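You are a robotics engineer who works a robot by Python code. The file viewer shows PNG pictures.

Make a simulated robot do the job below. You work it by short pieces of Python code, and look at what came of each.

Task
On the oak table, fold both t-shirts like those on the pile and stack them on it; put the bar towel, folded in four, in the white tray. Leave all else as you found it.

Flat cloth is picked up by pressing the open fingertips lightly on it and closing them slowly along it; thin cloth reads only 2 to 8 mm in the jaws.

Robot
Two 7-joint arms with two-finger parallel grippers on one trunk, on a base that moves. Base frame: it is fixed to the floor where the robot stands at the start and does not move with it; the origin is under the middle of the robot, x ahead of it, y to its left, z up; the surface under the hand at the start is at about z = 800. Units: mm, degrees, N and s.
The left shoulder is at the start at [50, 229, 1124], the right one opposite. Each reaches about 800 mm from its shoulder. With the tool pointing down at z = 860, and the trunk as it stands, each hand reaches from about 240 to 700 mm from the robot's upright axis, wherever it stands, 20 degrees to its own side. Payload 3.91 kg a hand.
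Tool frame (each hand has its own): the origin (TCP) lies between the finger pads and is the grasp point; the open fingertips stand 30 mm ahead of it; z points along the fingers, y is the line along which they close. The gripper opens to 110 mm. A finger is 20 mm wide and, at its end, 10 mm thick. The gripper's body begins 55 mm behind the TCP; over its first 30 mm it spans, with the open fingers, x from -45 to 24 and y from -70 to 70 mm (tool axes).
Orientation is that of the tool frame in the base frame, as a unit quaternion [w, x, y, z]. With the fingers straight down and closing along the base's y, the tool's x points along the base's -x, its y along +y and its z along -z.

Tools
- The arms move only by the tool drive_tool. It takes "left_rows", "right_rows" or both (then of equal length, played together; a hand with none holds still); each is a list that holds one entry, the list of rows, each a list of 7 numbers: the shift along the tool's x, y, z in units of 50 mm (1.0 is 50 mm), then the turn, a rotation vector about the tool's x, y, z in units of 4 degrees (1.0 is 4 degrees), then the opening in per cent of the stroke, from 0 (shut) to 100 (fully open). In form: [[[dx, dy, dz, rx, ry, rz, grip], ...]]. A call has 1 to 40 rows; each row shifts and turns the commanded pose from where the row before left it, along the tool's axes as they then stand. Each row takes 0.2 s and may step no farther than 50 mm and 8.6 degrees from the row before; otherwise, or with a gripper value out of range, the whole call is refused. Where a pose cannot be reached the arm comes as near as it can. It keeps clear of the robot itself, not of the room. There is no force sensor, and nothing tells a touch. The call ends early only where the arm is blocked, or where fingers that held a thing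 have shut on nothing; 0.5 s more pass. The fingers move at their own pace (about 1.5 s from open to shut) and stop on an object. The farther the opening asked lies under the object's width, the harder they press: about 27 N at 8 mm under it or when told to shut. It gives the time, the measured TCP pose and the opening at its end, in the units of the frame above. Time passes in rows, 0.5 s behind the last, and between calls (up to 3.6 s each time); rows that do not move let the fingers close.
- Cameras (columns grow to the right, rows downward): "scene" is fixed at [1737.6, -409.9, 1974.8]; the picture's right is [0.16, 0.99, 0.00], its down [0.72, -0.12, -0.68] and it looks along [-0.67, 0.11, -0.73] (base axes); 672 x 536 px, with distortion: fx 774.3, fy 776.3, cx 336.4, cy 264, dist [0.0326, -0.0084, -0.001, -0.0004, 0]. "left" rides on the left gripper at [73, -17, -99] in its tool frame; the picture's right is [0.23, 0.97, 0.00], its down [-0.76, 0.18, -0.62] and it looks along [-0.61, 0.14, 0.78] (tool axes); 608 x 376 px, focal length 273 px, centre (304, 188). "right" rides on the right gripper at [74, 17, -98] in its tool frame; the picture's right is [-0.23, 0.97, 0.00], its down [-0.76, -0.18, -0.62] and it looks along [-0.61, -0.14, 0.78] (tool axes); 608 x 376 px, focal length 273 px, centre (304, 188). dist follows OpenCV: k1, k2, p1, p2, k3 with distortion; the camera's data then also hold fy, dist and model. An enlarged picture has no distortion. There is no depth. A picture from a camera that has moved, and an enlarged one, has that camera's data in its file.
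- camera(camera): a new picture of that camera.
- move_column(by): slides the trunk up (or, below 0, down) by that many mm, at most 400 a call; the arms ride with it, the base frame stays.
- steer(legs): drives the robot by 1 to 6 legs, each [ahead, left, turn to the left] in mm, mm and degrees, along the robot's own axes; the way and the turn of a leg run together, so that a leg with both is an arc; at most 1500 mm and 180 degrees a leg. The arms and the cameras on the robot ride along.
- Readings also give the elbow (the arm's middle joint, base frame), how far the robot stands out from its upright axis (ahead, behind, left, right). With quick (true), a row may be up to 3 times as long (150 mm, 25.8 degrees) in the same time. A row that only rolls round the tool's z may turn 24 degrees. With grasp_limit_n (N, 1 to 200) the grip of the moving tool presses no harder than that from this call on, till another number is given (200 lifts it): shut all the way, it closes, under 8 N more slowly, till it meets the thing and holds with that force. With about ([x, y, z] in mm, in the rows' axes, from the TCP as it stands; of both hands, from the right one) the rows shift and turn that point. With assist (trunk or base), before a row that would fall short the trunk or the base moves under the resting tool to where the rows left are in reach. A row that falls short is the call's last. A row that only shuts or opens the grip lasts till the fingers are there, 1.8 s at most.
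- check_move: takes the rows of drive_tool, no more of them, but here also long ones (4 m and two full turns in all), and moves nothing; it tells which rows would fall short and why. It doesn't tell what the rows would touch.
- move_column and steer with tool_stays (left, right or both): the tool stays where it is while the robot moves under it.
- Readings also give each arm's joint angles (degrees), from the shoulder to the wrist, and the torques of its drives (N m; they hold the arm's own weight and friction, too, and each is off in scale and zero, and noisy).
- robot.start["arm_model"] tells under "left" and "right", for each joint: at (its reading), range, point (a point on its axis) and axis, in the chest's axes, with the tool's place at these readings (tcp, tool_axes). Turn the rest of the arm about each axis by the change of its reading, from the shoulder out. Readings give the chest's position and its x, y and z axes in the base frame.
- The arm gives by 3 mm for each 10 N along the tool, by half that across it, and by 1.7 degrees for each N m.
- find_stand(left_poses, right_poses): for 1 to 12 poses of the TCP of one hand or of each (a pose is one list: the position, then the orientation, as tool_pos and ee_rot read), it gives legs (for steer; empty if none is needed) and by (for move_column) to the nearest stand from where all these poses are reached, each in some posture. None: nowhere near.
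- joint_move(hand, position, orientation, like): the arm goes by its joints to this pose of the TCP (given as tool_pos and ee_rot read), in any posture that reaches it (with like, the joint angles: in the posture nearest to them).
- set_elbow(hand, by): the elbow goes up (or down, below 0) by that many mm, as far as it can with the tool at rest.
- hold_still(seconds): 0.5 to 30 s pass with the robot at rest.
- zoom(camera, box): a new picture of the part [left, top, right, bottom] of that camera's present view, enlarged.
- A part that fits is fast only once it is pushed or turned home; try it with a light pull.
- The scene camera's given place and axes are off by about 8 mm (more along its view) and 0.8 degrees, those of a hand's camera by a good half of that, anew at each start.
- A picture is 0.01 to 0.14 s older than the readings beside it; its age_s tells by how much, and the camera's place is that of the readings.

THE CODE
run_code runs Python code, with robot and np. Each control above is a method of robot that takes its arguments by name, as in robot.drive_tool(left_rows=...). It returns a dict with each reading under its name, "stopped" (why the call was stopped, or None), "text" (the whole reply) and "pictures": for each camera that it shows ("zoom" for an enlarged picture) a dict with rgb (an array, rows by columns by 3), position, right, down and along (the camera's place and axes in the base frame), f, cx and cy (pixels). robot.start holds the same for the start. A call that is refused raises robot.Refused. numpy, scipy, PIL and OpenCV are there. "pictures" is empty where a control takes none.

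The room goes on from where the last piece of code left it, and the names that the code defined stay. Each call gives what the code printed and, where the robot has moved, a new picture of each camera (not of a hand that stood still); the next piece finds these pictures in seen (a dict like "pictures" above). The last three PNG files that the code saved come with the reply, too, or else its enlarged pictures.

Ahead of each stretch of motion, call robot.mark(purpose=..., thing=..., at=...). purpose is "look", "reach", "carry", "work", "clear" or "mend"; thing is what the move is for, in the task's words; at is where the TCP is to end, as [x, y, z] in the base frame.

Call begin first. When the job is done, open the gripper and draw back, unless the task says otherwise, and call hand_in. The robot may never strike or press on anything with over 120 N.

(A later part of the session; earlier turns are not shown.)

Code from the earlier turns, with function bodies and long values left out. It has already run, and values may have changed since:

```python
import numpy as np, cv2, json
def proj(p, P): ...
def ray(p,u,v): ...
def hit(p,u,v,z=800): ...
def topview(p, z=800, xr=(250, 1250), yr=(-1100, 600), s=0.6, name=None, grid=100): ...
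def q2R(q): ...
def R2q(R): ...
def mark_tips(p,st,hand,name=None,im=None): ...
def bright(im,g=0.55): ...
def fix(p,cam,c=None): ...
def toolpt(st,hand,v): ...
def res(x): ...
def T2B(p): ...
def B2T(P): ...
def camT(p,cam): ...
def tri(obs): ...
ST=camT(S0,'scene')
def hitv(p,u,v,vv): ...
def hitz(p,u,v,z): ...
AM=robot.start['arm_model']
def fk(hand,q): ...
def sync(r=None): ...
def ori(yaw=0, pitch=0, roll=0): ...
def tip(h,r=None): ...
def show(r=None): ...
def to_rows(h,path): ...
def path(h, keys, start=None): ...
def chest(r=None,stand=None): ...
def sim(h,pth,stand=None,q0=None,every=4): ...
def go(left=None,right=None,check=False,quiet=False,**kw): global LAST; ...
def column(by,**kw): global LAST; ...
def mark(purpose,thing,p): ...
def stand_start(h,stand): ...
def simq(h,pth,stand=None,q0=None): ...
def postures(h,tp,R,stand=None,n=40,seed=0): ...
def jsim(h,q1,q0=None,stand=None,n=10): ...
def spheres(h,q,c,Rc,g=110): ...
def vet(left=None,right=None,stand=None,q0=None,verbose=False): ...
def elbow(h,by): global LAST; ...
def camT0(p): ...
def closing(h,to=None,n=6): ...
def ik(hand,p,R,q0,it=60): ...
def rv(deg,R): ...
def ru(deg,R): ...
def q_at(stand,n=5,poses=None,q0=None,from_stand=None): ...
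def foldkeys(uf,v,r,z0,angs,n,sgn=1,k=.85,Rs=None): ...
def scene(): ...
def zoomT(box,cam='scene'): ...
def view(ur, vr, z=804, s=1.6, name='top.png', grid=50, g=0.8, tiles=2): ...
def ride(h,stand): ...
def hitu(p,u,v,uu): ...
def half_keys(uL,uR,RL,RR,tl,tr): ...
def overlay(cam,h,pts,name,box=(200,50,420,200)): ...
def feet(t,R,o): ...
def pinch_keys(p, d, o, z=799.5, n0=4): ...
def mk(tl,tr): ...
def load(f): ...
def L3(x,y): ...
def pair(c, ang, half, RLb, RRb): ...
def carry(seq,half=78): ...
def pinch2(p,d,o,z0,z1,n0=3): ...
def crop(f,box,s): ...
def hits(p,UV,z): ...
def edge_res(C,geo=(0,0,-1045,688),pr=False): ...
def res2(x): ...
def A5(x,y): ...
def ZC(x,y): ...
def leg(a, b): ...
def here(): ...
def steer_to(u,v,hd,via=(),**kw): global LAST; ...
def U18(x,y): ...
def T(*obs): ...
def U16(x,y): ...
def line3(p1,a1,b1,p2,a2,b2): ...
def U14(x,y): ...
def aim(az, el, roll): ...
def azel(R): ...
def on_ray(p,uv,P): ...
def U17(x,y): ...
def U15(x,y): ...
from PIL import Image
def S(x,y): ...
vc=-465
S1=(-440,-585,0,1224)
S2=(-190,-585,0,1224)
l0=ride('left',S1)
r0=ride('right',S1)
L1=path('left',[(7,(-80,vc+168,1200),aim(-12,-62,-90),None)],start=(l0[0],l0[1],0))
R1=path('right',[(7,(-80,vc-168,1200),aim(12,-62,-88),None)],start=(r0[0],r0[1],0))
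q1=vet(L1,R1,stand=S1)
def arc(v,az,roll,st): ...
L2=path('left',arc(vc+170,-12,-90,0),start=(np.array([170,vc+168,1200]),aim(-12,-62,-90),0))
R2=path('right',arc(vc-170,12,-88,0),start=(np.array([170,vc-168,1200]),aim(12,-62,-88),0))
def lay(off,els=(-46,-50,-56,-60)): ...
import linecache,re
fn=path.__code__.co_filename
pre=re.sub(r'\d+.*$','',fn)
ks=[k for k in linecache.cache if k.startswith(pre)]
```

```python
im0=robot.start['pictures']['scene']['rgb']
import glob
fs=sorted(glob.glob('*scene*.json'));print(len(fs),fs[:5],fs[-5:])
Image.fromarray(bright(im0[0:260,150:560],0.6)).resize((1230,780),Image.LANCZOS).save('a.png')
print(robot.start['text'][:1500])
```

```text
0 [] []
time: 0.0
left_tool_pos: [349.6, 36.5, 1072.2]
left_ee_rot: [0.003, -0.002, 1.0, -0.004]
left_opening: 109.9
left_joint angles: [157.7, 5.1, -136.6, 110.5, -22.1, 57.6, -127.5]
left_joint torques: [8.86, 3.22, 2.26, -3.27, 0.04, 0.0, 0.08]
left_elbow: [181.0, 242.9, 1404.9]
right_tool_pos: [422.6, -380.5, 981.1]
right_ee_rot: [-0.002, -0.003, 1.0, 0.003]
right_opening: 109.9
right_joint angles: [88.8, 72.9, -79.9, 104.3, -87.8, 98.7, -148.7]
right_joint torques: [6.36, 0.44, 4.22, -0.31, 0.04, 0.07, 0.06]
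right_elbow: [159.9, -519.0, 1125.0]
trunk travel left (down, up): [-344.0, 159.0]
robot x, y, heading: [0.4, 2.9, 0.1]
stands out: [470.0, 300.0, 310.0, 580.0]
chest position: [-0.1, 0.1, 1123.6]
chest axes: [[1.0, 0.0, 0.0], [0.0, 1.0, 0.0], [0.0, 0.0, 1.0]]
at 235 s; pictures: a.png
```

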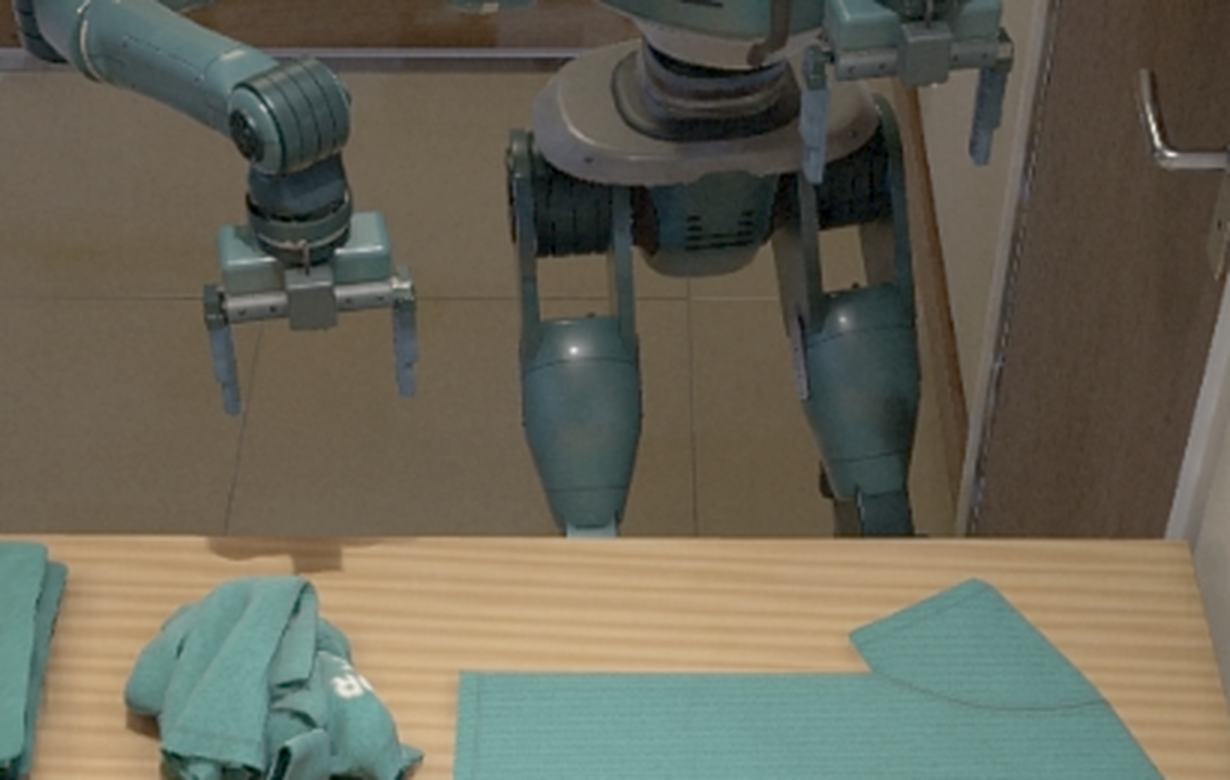

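```python
mark('work','crumpled t-shirt',(464,-464,840))
r=steer_to(-535,-620,0)
r=column(-185)
r=steer_to(-350,-620,0)
z=zoomT((200,130,450,280));Image.fromarray(bright(z['rgb'],0.7)).resize((1250,1000),Image.LANCZOS).save('a.png')
```

```text
t 237.4 stopped None | robot [-534. -616.] 0.0 chest z 1224.3 out [460.0, 300.0, 530.0, 390.0]
  left tip [ -88.9 -297.4 1355. ] err [0. 0. 0.] rot err 0.0 open 1.7 elbow [-519. -154. 1428.] q [15, 131, 14, 109, -52, 54, 104] tq [5.21, 7.51, 4.54, -3.29]
  right tip [ -90.2 -633.7 1354.3] err [0. 0. 0.] rot err 0.0 open 2.3 elbow [-235. -942. 1379.] q [120, 22, -68, 105, -100, 100, -18] tq [7.68, 0.85, 3.45, -2.79]
t 240.5 stopped None | robot [-535. -616.] 0.0 chest z 1039.6 out [460.0, 300.0, 530.0, 390.0]
  left tip [ -89.2 -297.5 1170.5] err [0. 0. 0.] rot err 0.0 open 1.7 elbow [-520. -155. 1244.] q [15, 131, 14, 109, -52, 54, 104] tq [5.34, 6.91, 4.45, -3.19]
  right tip [ -90.1 -633.1 1169.9] err [0. 0. 0.] rot err 0.0 open 2.3 elbow [-235. -942. 1195.] q [120, 22, -67, 105, -100, 100, -18] tq [7.14, 1.28, 3.47, -2.57]
t 242.5 stopped None | robot [-354. -619.] 0.3 chest z 1039.6 out [460.0, 300.0, 530.0, 390.0]
  left tip [  96.7 -300.  1170. ] err [0. 0. 0.] rot err 0.0 open 1.7 elbow [-336. -158. 1244.] q [15, 131, 14, 109, -52, 54, 104] tq [4.53, 6.97, 4.68, -3.5]
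  right tip [  95.3 -635.9 1169. ] err [0. 0. 0.] rot err 0.0 open 2.3 elbow [ -50. -945. 1194.] q [120, 22, -68, 105, -100, 100, -18] tq [7.19, 0.83, 3.54, -3.09]
at 243 s; pictures: scene, right, left, a.png
```

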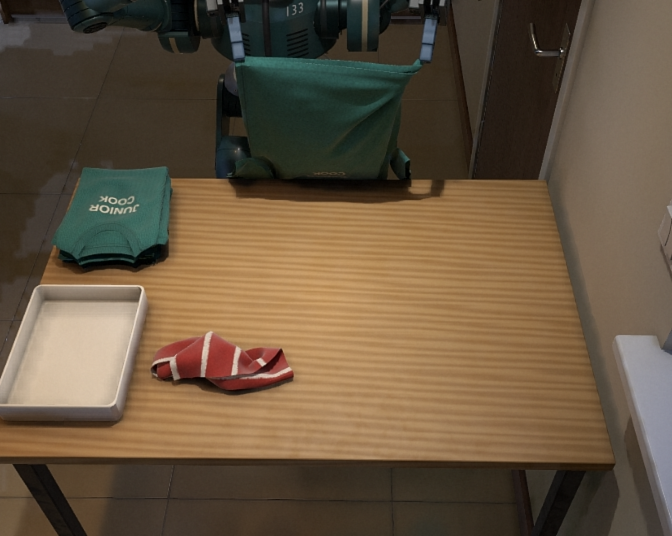

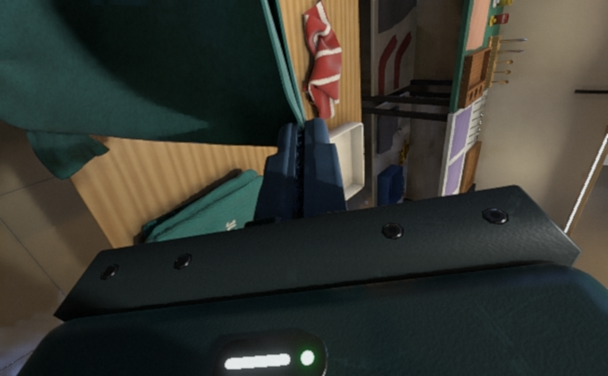

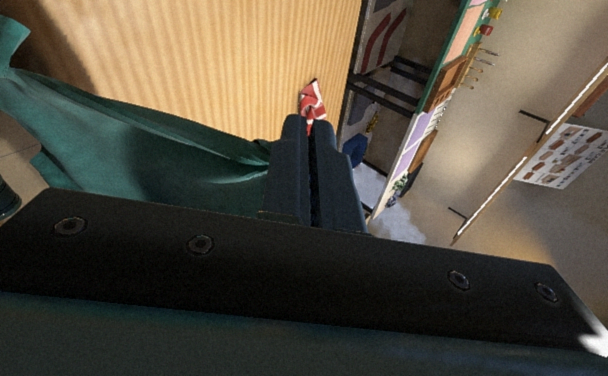

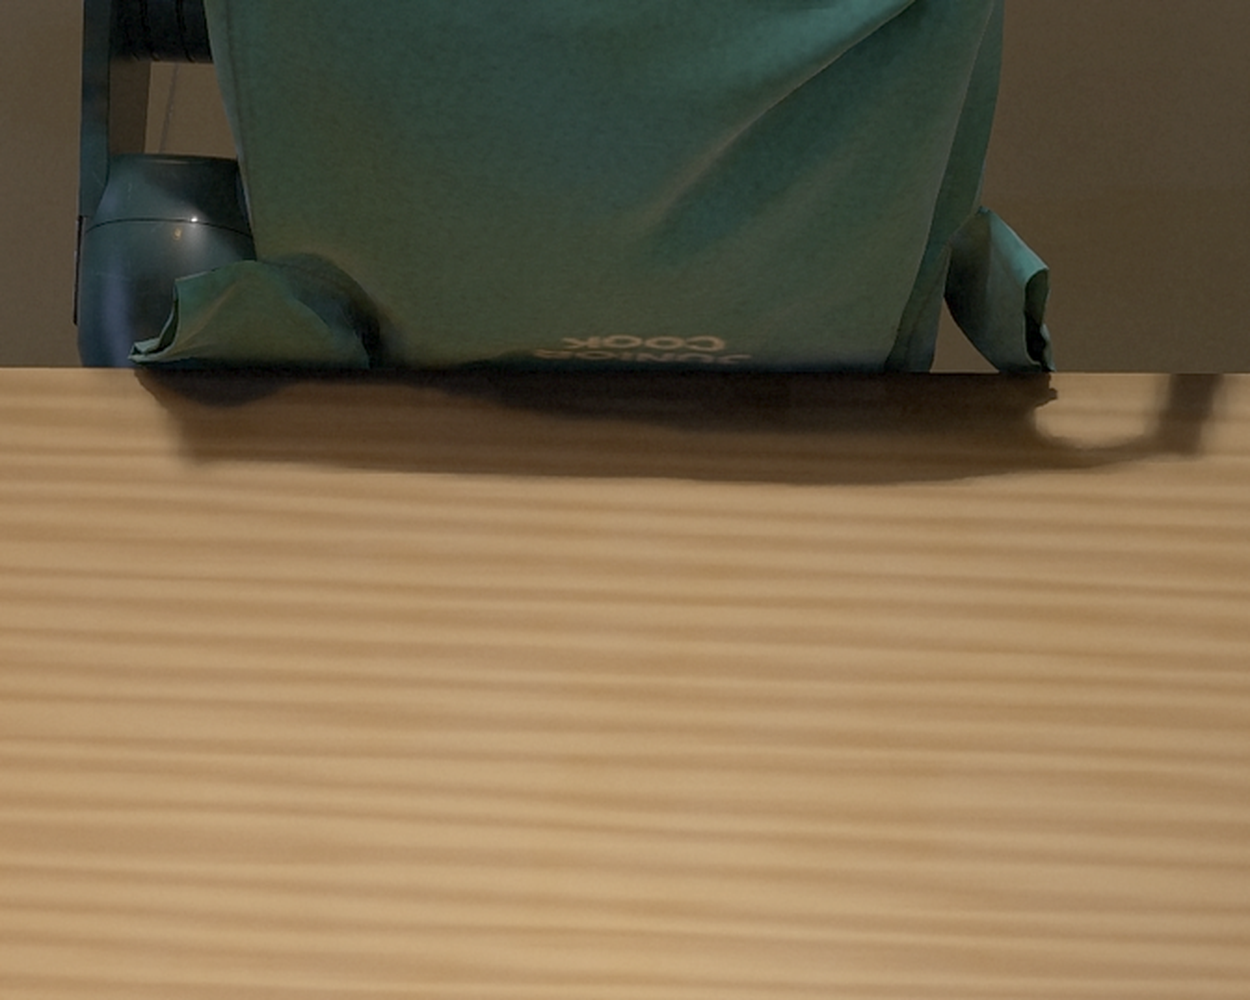

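```python
r=steer_to(-195,-620,0)
z=zoomT((200,110,450,260));Image.fromarray(bright(z['rgb'],0.7)).resize((1250,1000),Image.LANCZOS).save('a.png')
```

```text
t 245.5 stopped None | robot [-193. -622.] -0.3 chest z 1039.7 out [460.0, 300.0, 530.0, 390.0]
  left tip [ 253.5 -304.2 1169.8] err [0. 0. 0.] rot err 0.0 open 1.7 elbow [-178. -160. 1244.] q [15, 131, 14, 109, -52, 54, 104] tq [4.44, 7.08, 4.71, -3.6]
  right tip [ 250.8 -640.2 1169. ] err [0. 0. 0.] rot err 0.0 open 2.3 elbow [ 105. -948. 1194.] q [120, 22, -68, 105, -100, 100, -18] tq [7.17, 0.88, 3.57, -3.03]
at 246 s; pictures: scene, right, left, a.png
```

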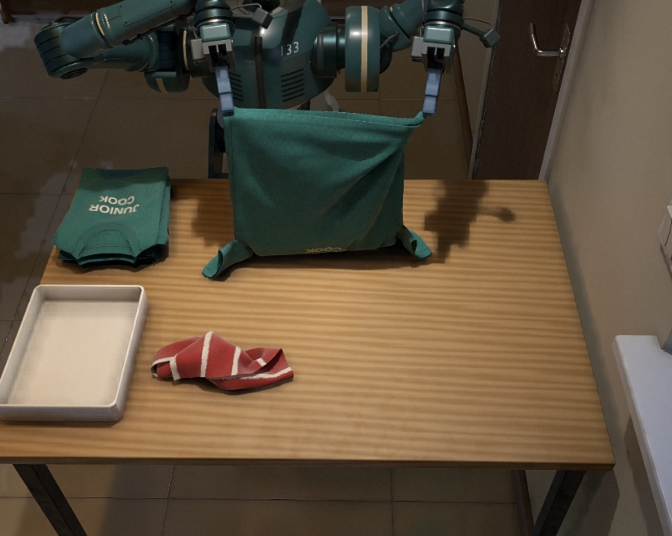

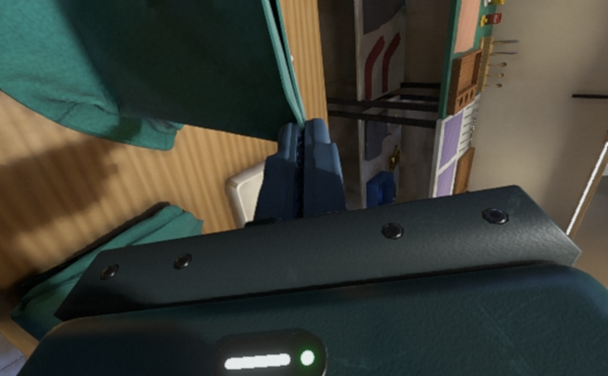

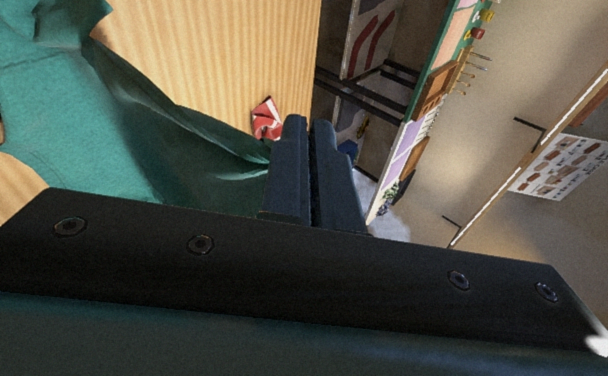

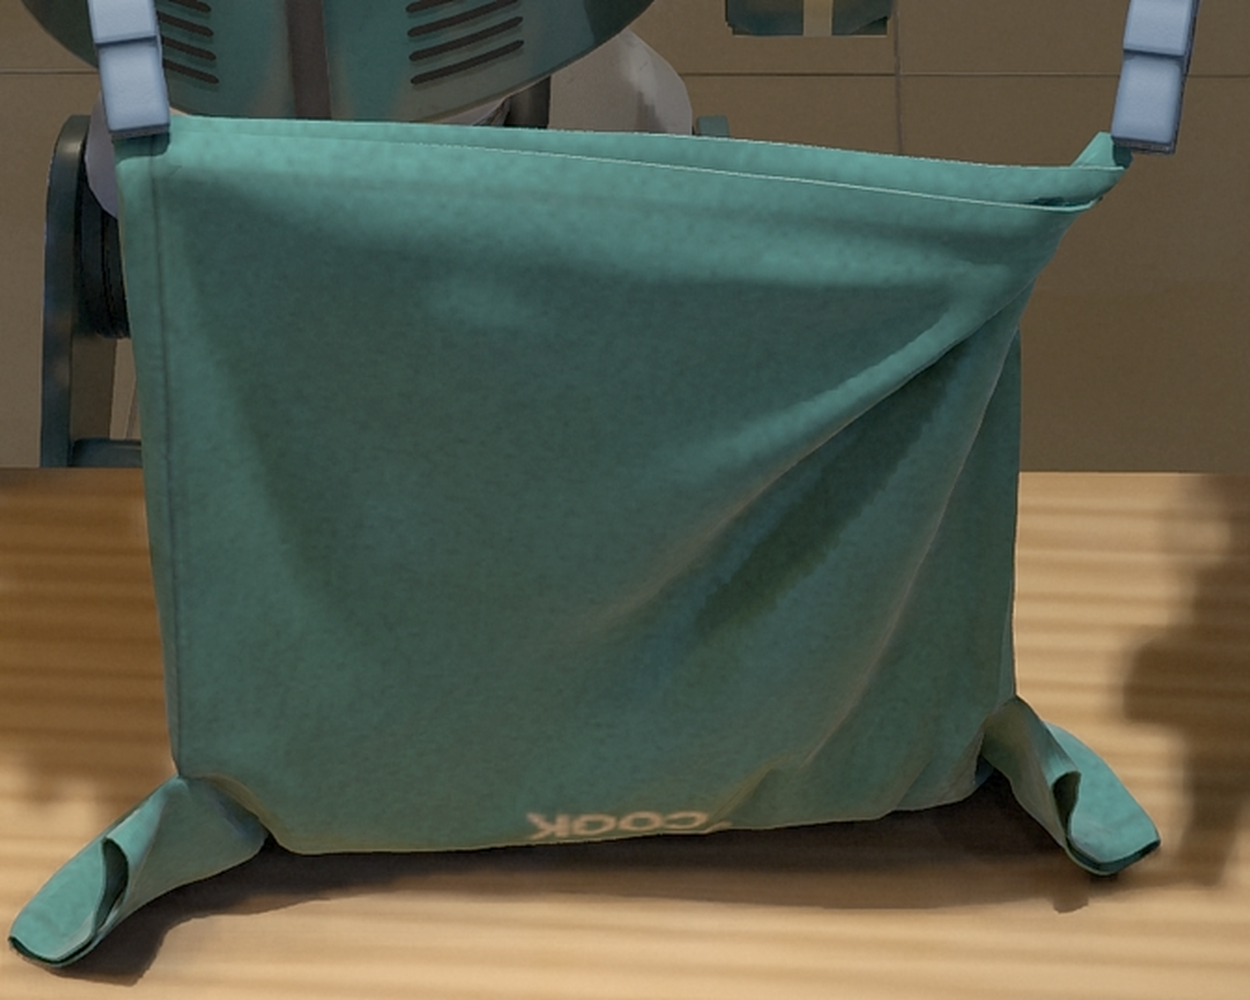

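```python
for h in ('left','right'):
    q=camT(robot.camera(camera=h)['pictures'][h],h)
    im=topview(q,z=805,xr=(-60,360),yr=(-820,-150),s=1.6,grid=50)
    Image.fromarray(bright(np.array(im),0.8)).save(h+'.png')
```

```text
at 247 s; pictures: left.png, right.png
```

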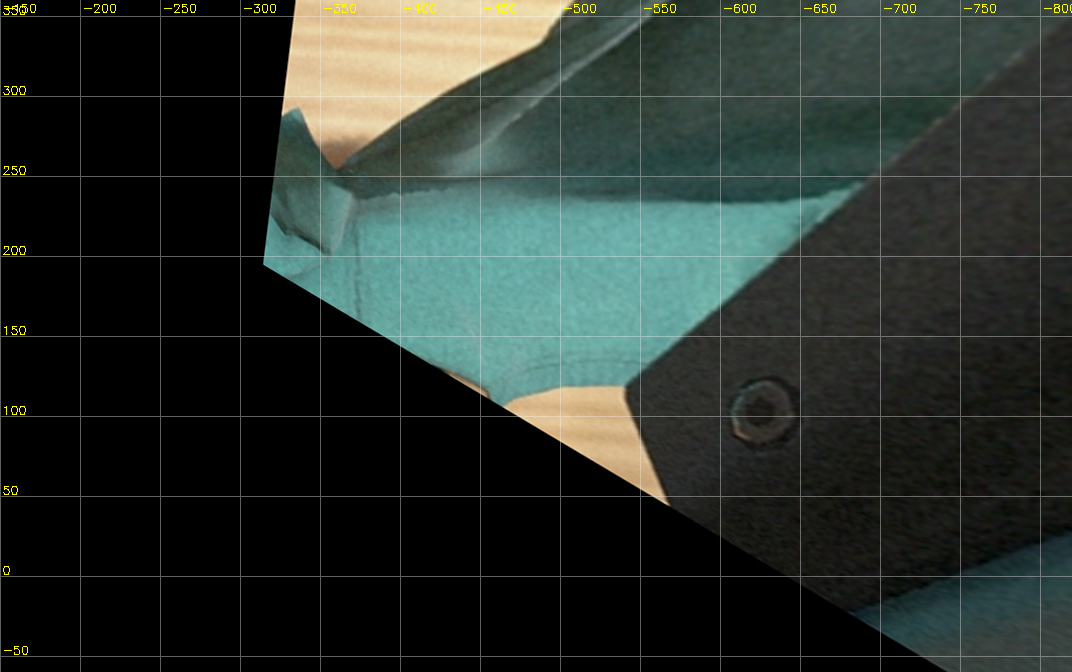

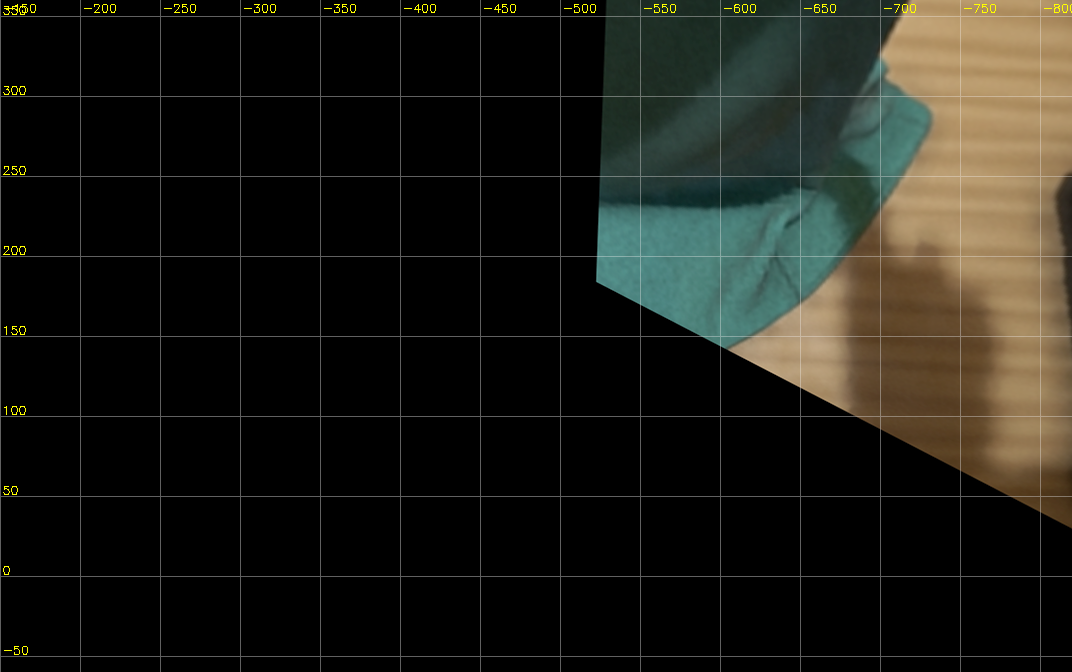

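```python
L=path('left',[(10,(112,-296,1170),aim(-12,-55,-90),None)]);R=path('right',[(10,(112,-634,1170),aim(12,-55,-88),None)])
vet(L,R);rr=go(L,R,check=True)
if 'every row' in rr['text']:
    go(L,R)
    for h in ('left','right'):
        q=camT(robot.camera(camera=h)['pictures'][h],h)
        im=topview(q,z=805,xr=(-60,360),yr=(-820,-150),s=1.6,grid=50)
        Image.fromarray(bright(np.array(im),0.8)).save(h+'.png')
```

```text
ik err L/R [0.2 0.2] | clear hands 221@9 wall 113@7 handle/sill 160 table 280 | joint margin [18. 21.]
  end q [ 38. 127.  11. 116. -44.  82. 106.] [147.  23. -80. 109. -63.  94.  -8.] elbows [-244. -148. 1204.] [  10. -954. 1288.]
max step 13.7 mm 1.3 deg
every row is in reach
t 249.7 stopped None | robot [-193. -620.] -0.1 chest z 1039.8 out [320.0, 300.0, 540.0, 390.0]
  left tip [ 111.7 -296.3 1170.6] err [-0.3 -0.3  0.6] rot err 0.2 open 1.7 elbow [-254. -157. 1210.] q [38, 130, 8, 116, -42, 80, 104] tq [1.01, 5.76, 3.43, -3.06]
  right tip [ 112.7 -634.6 1170.1] err [ 0.7 -0.6  0.1] rot err 0.2 open 2.3 elbow [  41. -945. 1270.] q [140, 21, -72, 109, -68, 100, -5] tq [4.52, 1.5, 2.75, -4.42]
at 251 s; pictures: scene, right, left, left.png, right.png
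```

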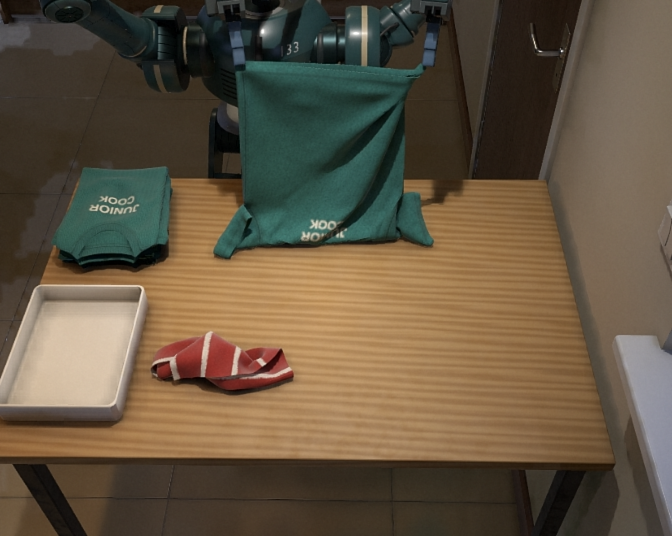

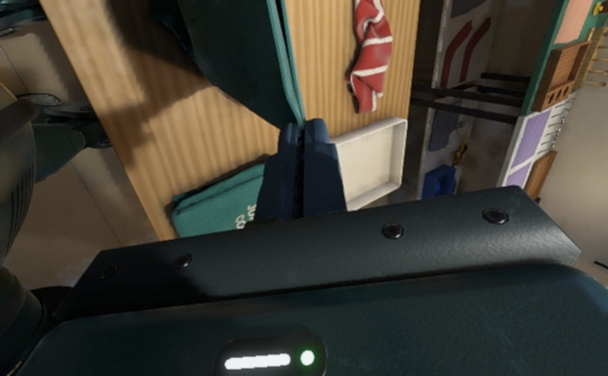

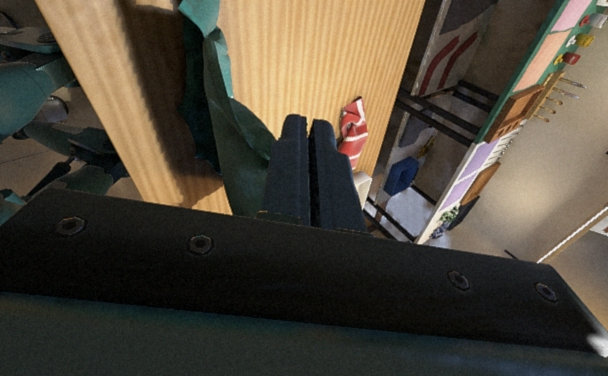

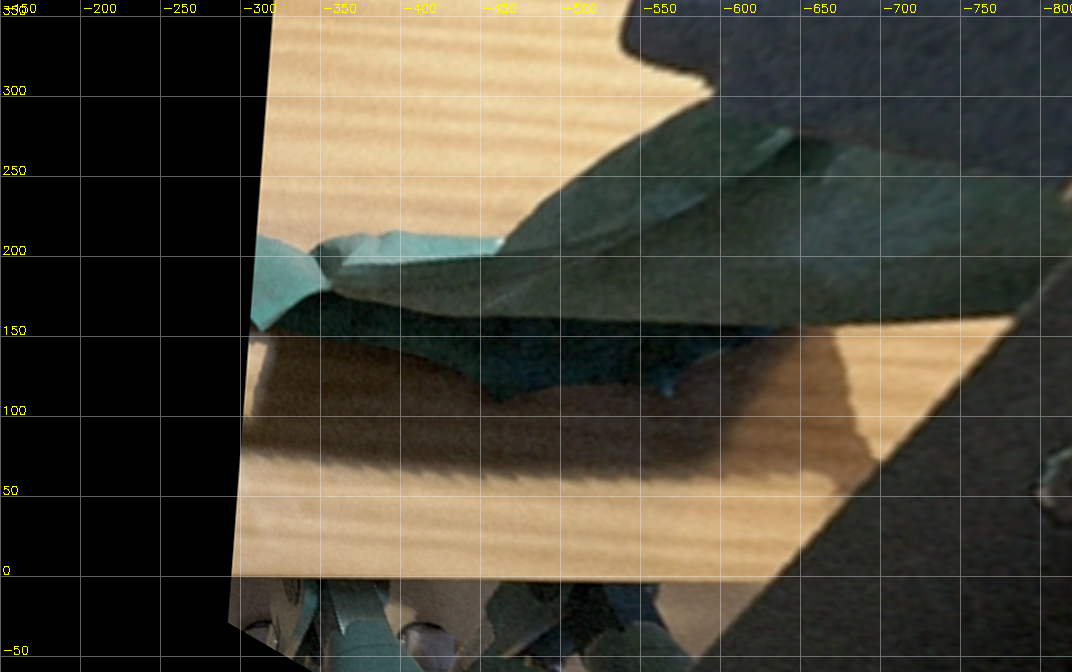

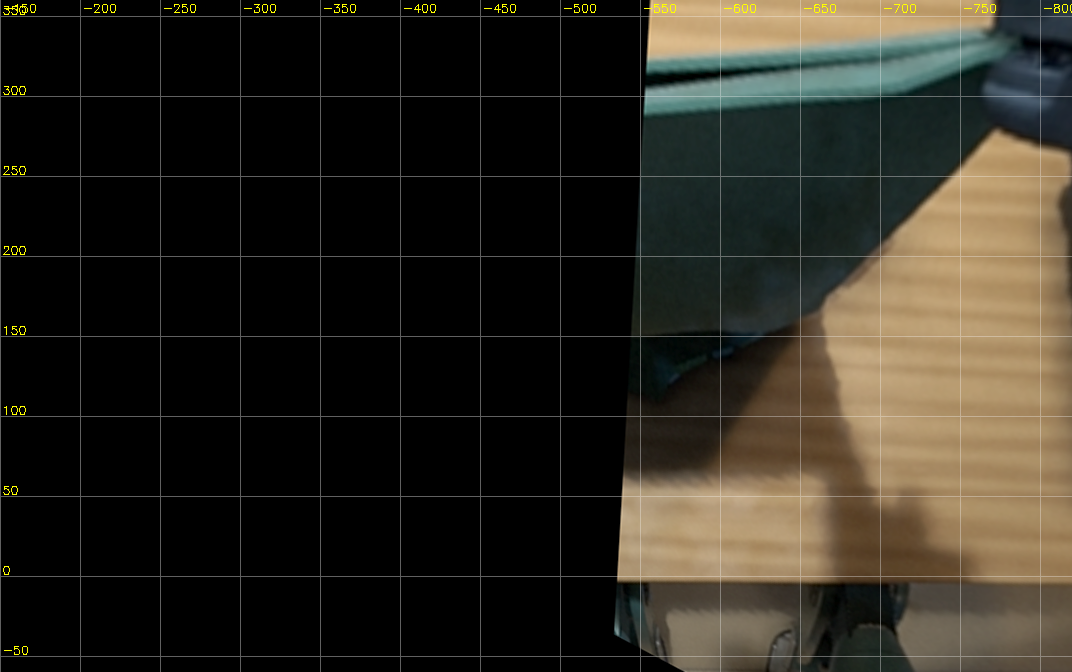

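```python
mark('mend','crumpled t-shirt',(110,-465,1185))
r=column(152)
r=steer_to(-385,-620,0)
z=zoomT((200,60,450,260));Image.fromarray(bright(z['rgb'],0.7)).resize((1250,1000),Image.LANCZOS).save('a.png')
```

```text
t 253.3 stopped None | robot [-193. -620.] -0.1 chest z 1191.8 out [320.0, 300.0, 540.0, 390.0]
  left tip [ 113.1 -296.4 1321.6] err [0. 0. 0.] rot err 0.0 open 1.7 elbow [-252. -155. 1361.] q [38, 130, 9, 116, -43, 80, 104] tq [0.54, 6.58, 3.87, -3.44]
  right tip [ 112.6 -634.2 1320.9] err [0. 0. 0.] rot err 0.0 open 2.3 elbow [  41. -945. 1422.] q [140, 21, -72, 109, -68, 100, -4] tq [5.23, 0.95, 2.64, -4.66]
t 255.4 stopped None | robot [-390. -622.] -0.2 chest z 1192.0 out [320.0, 300.0, 540.0, 380.0]
  left tip [ -81.9 -295.5 1322.2] err [0. 0. 0.] rot err 0.0 open 1.7 elbow [-446. -155. 1362.] q [38, 130, 9, 116, -42, 80, 104] tq [1.4, 6.31, 3.48, -3.04]
  right tip [ -82.4 -633.5 1321.5] err [0. 0. 0.] rot err 0.0 open 2.3 elbow [-153. -945. 1422.] q [140, 21, -72, 109, -68, 100, -5] tq [5.05, 1.38, 2.54, -4.25]
at 256 s; pictures: scene, right, left, a.png
```

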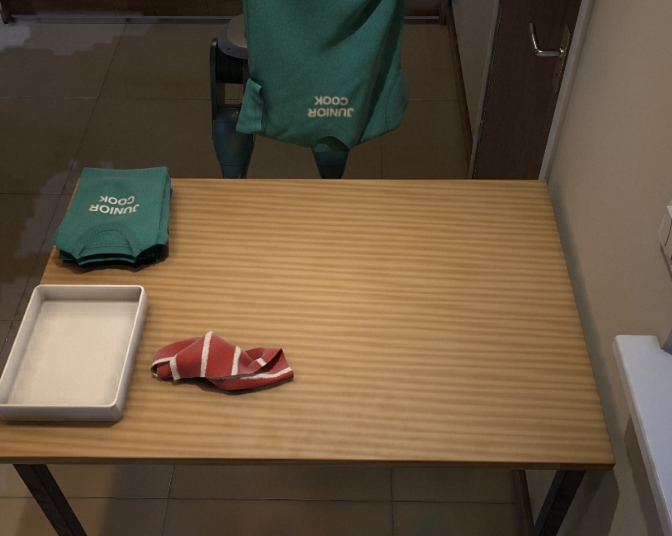

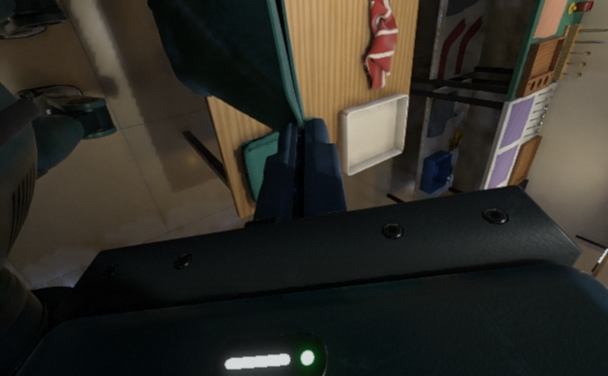

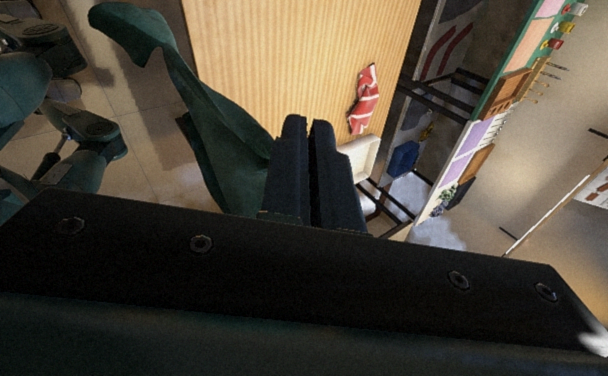

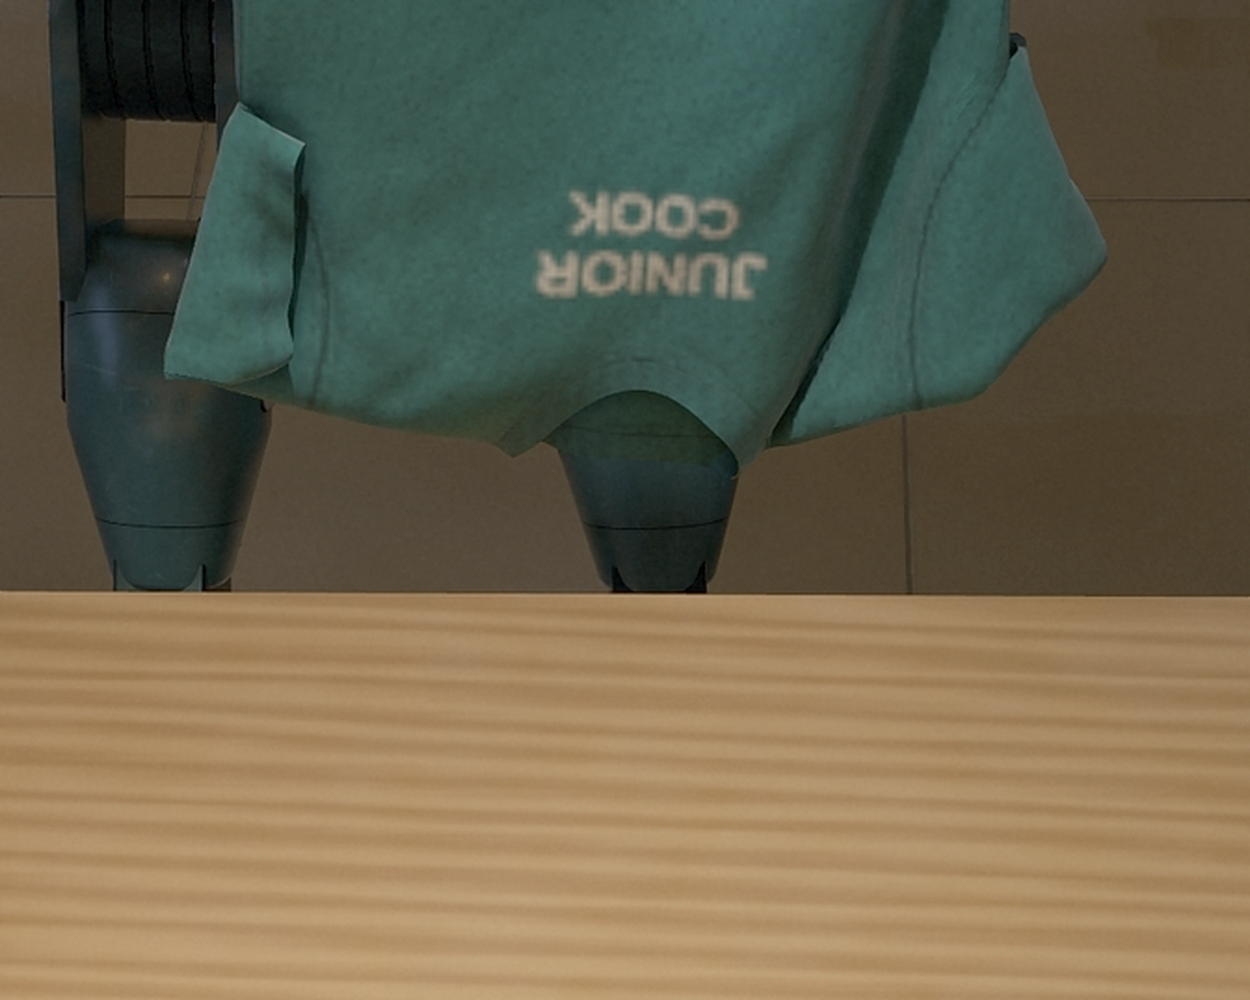

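```python
r=column(-160)
z=zoomT((200,60,450,260));Image.fromarray(bright(z['rgb'],0.7)).resize((1250,1000),Image.LANCZOS).save('a.png')
q=robot.zoom(camera='right',box=[100,0,340,150])['pictures']['zoom'];Image.fromarray(bright(q['rgb'],0.5)).save('b.png')
```

```text
t 262.6 stopped None | robot [-391. -622.] -0.2 chest z 1031.9 out [320.0, 300.0, 540.0, 380.0]
  left tip [ -81.4 -296.1 1162.7] err [0. 0. 0.] rot err 0.0 open 1.7 elbow [-446. -156. 1202.] q [38, 130, 9, 116, -42, 80, 104] tq [1.5, 5.69, 3.38, -3.02]
  right tip [ -82.8 -633.1 1162. ] err [0. 0. 0.] rot err 0.0 open 2.3 elbow [-154. -944. 1262.] q [140, 21, -72, 109, -68, 100, -5] tq [4.51, 1.75, 2.45, -4.14]
at 263 s; pictures: scene, right, left, a.png, b.png
```

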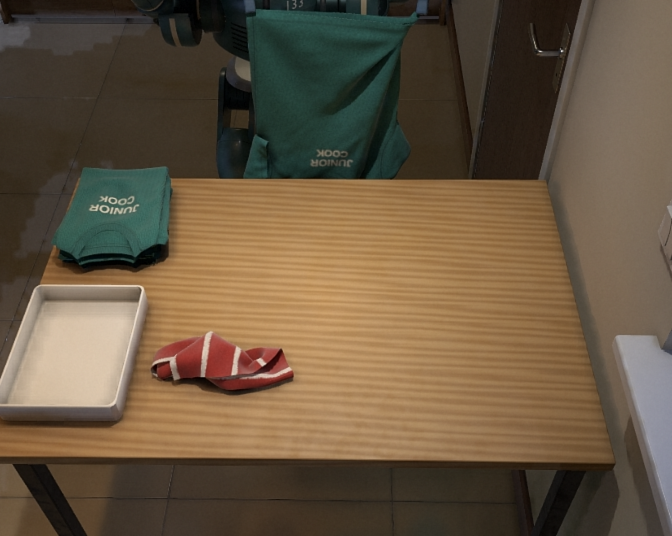

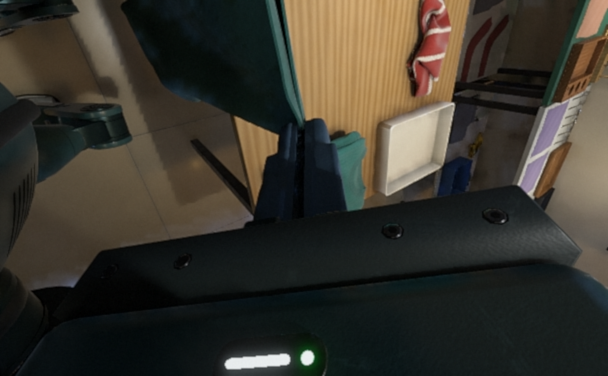

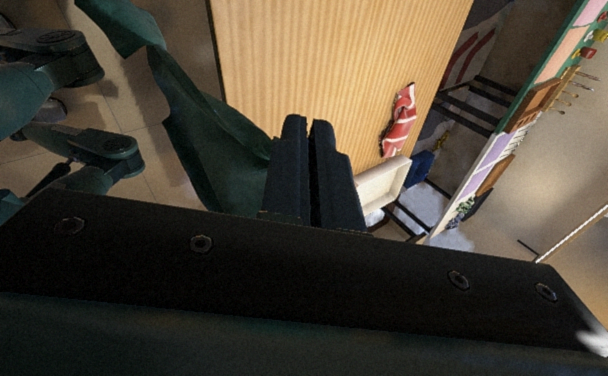

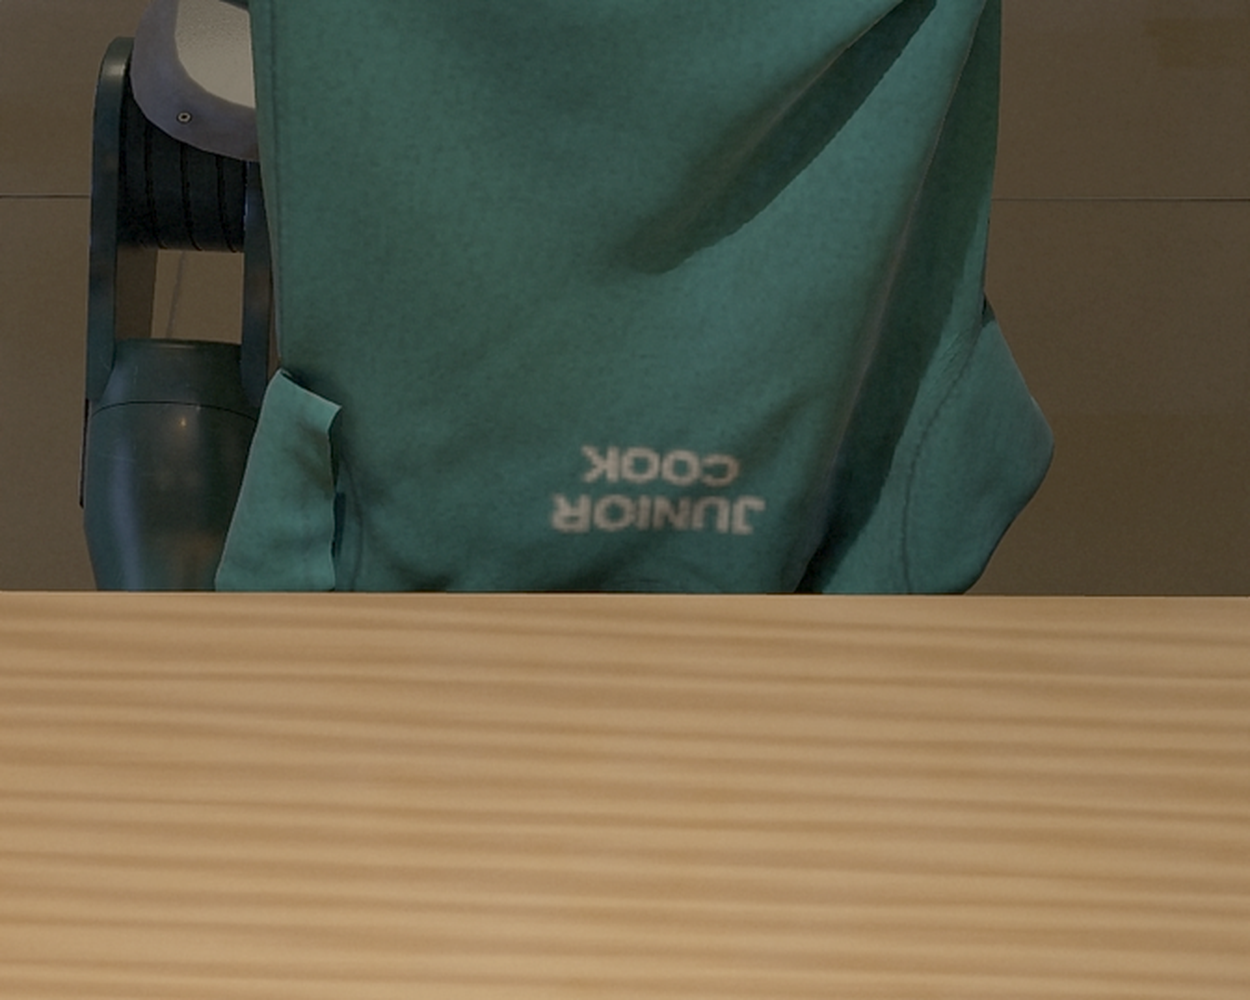

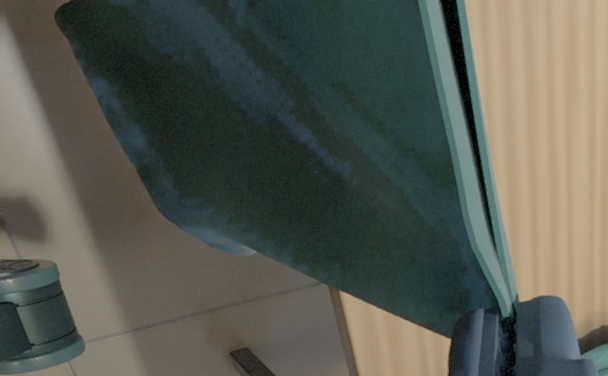

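```python
mark('work','crumpled t-shirt',(464,-464,840))
r=steer_to(-195,-620,0)
ks=[(4,185,1055,-55,168),(4,275,935,-55,169),(4,375,850,-57,171),(5,462,815,-60,173)]
L=path('left',[(n,(u,-465+hw,z),aim(-12,el,-90),None) for n,u,z,el,hw in ks]);R=path('right',[(n,(u,-465-hw,z),aim(12,el,-88),None) for n,u,z,el,hw in ks])
vet(L,R);rr=go(L,R,check=True)
if 'every row' in rr['text']:
    go(L,R)
    view((-60,560),(-800,-130),z=805,s=1.6)
```

```text
t 265.3 stopped None | robot [-196. -618.] -0.1 chest z 1031.9 out [320.0, 300.0, 540.0, 390.0]
  left tip [ 115.5 -293.7 1162.2] err [0. 0. 0.] rot err 0.0 open 1.7 elbow [-249. -154. 1202.] q [38, 130, 9, 116, -42, 80, 104] tq [0.78, 5.85, 3.55, -3.39]
  right tip [ 116.  -631.5 1161.4] err [0. 0. 0.] rot err 0.0 open 2.3 elbow [  44. -943. 1262.] q [140, 21, -72, 109, -68, 100, -5] tq [4.62, 1.56, 2.53, -4.41]
ik err L/R [0.1 0. ] | clear hands 219@2 wall 100@5 handle/sill 150 table 58 | joint margin [ 4. 24.]
  end q [-61. 143.  30.  74. -55.  31.  95.] [ 100.   10. -112.   67.  -97.   54.  -36.] elbows [  91. -214. 1140.] [ 164. -883. 1076.]
max step 38.8 mm 0.6 deg
every row is in reach
t 269.7 stopped None | robot [-195. -618.] -0.1 chest z 1032.2 out [670.0, 300.0, 480.0, 340.0]
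  left tip [ 461.9 -292.9  814.9] err [-0.1 -0.9 -0.1] rot err 0.4 open 1.7 elbow [  89. -204. 1131.] q [-63, 141, 35, 75, -61, 33, 98] tq [15.65, 2.81, 4.45, -2.02]
  right tip [ 462.8 -637.7  815.4] err [0.8 0.3 0.4] rot err 0.1 open 2.3 elbow [ 166. -890. 1049.] q [94, 11, -102, 67, -104, 60, -38] tq [11.45, 0.98, 3.97, -1.02]
at 270 s; pictures: scene, right, left, top.png
```

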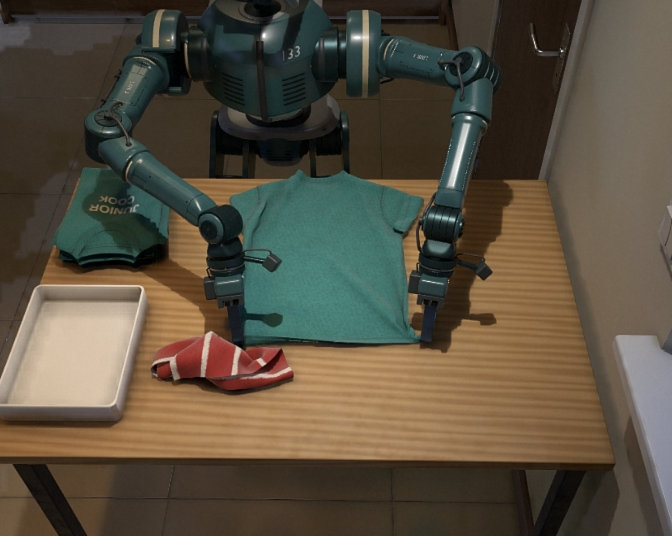

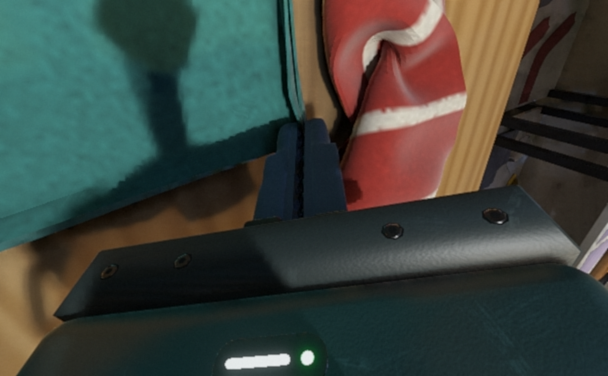

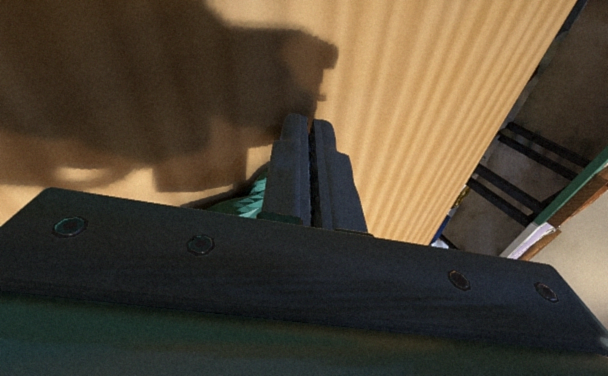

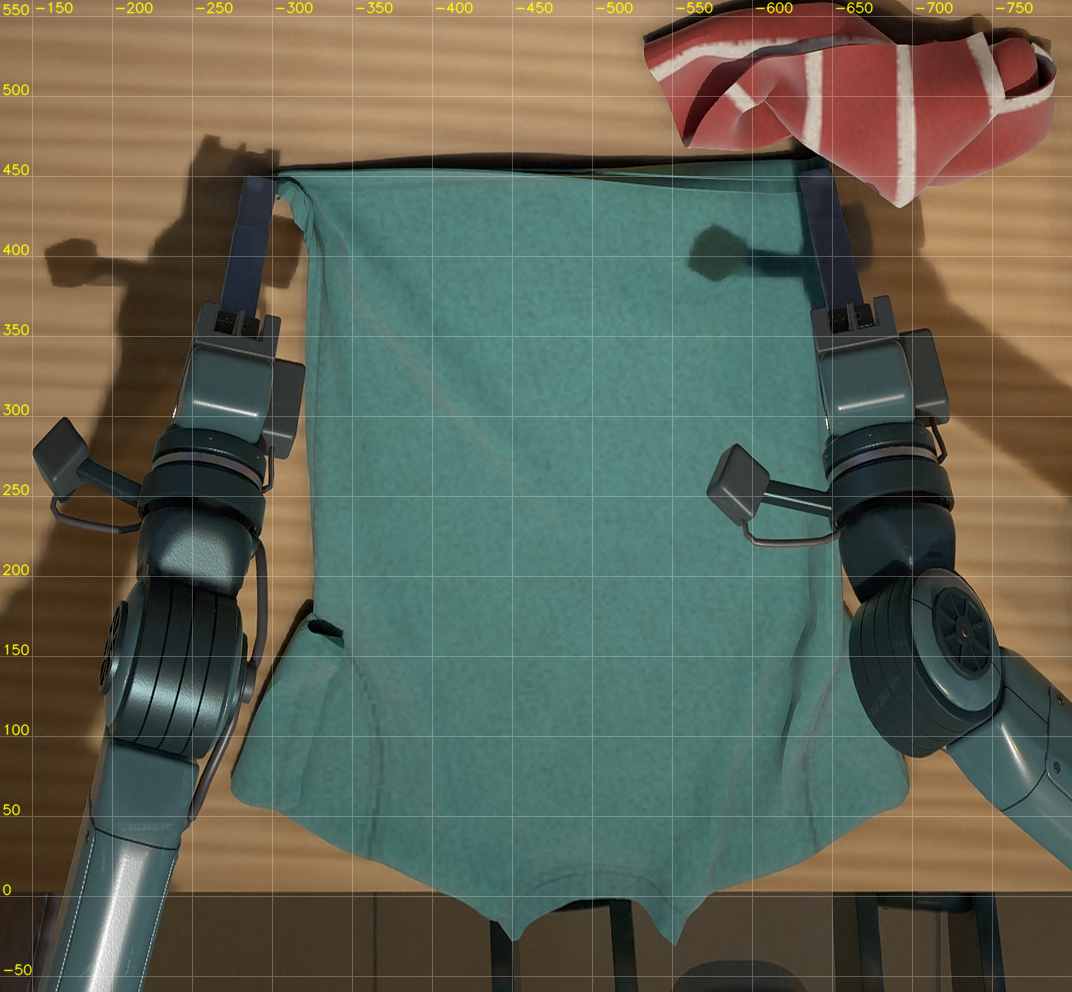

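```python
z=zoomT((350,165,450,255));Image.fromarray(bright(z['rgb'],0.7)).resize((1150,920),Image.LANCZOS).save('a.png')
z=zoomT((350,260,450,355));Image.fromarray(bright(z['rgb'],0.7)).resize((1150,920),Image.LANCZOS).save('b.png')
z=zoomT((205,165,345,355));Image.fromarray(bright(z['rgb'],0.7)).resize((1344,1076),Image.LANCZOS).save('c.png')
```

```text
at 270 s; pictures: a.png, b.png, c.png
```

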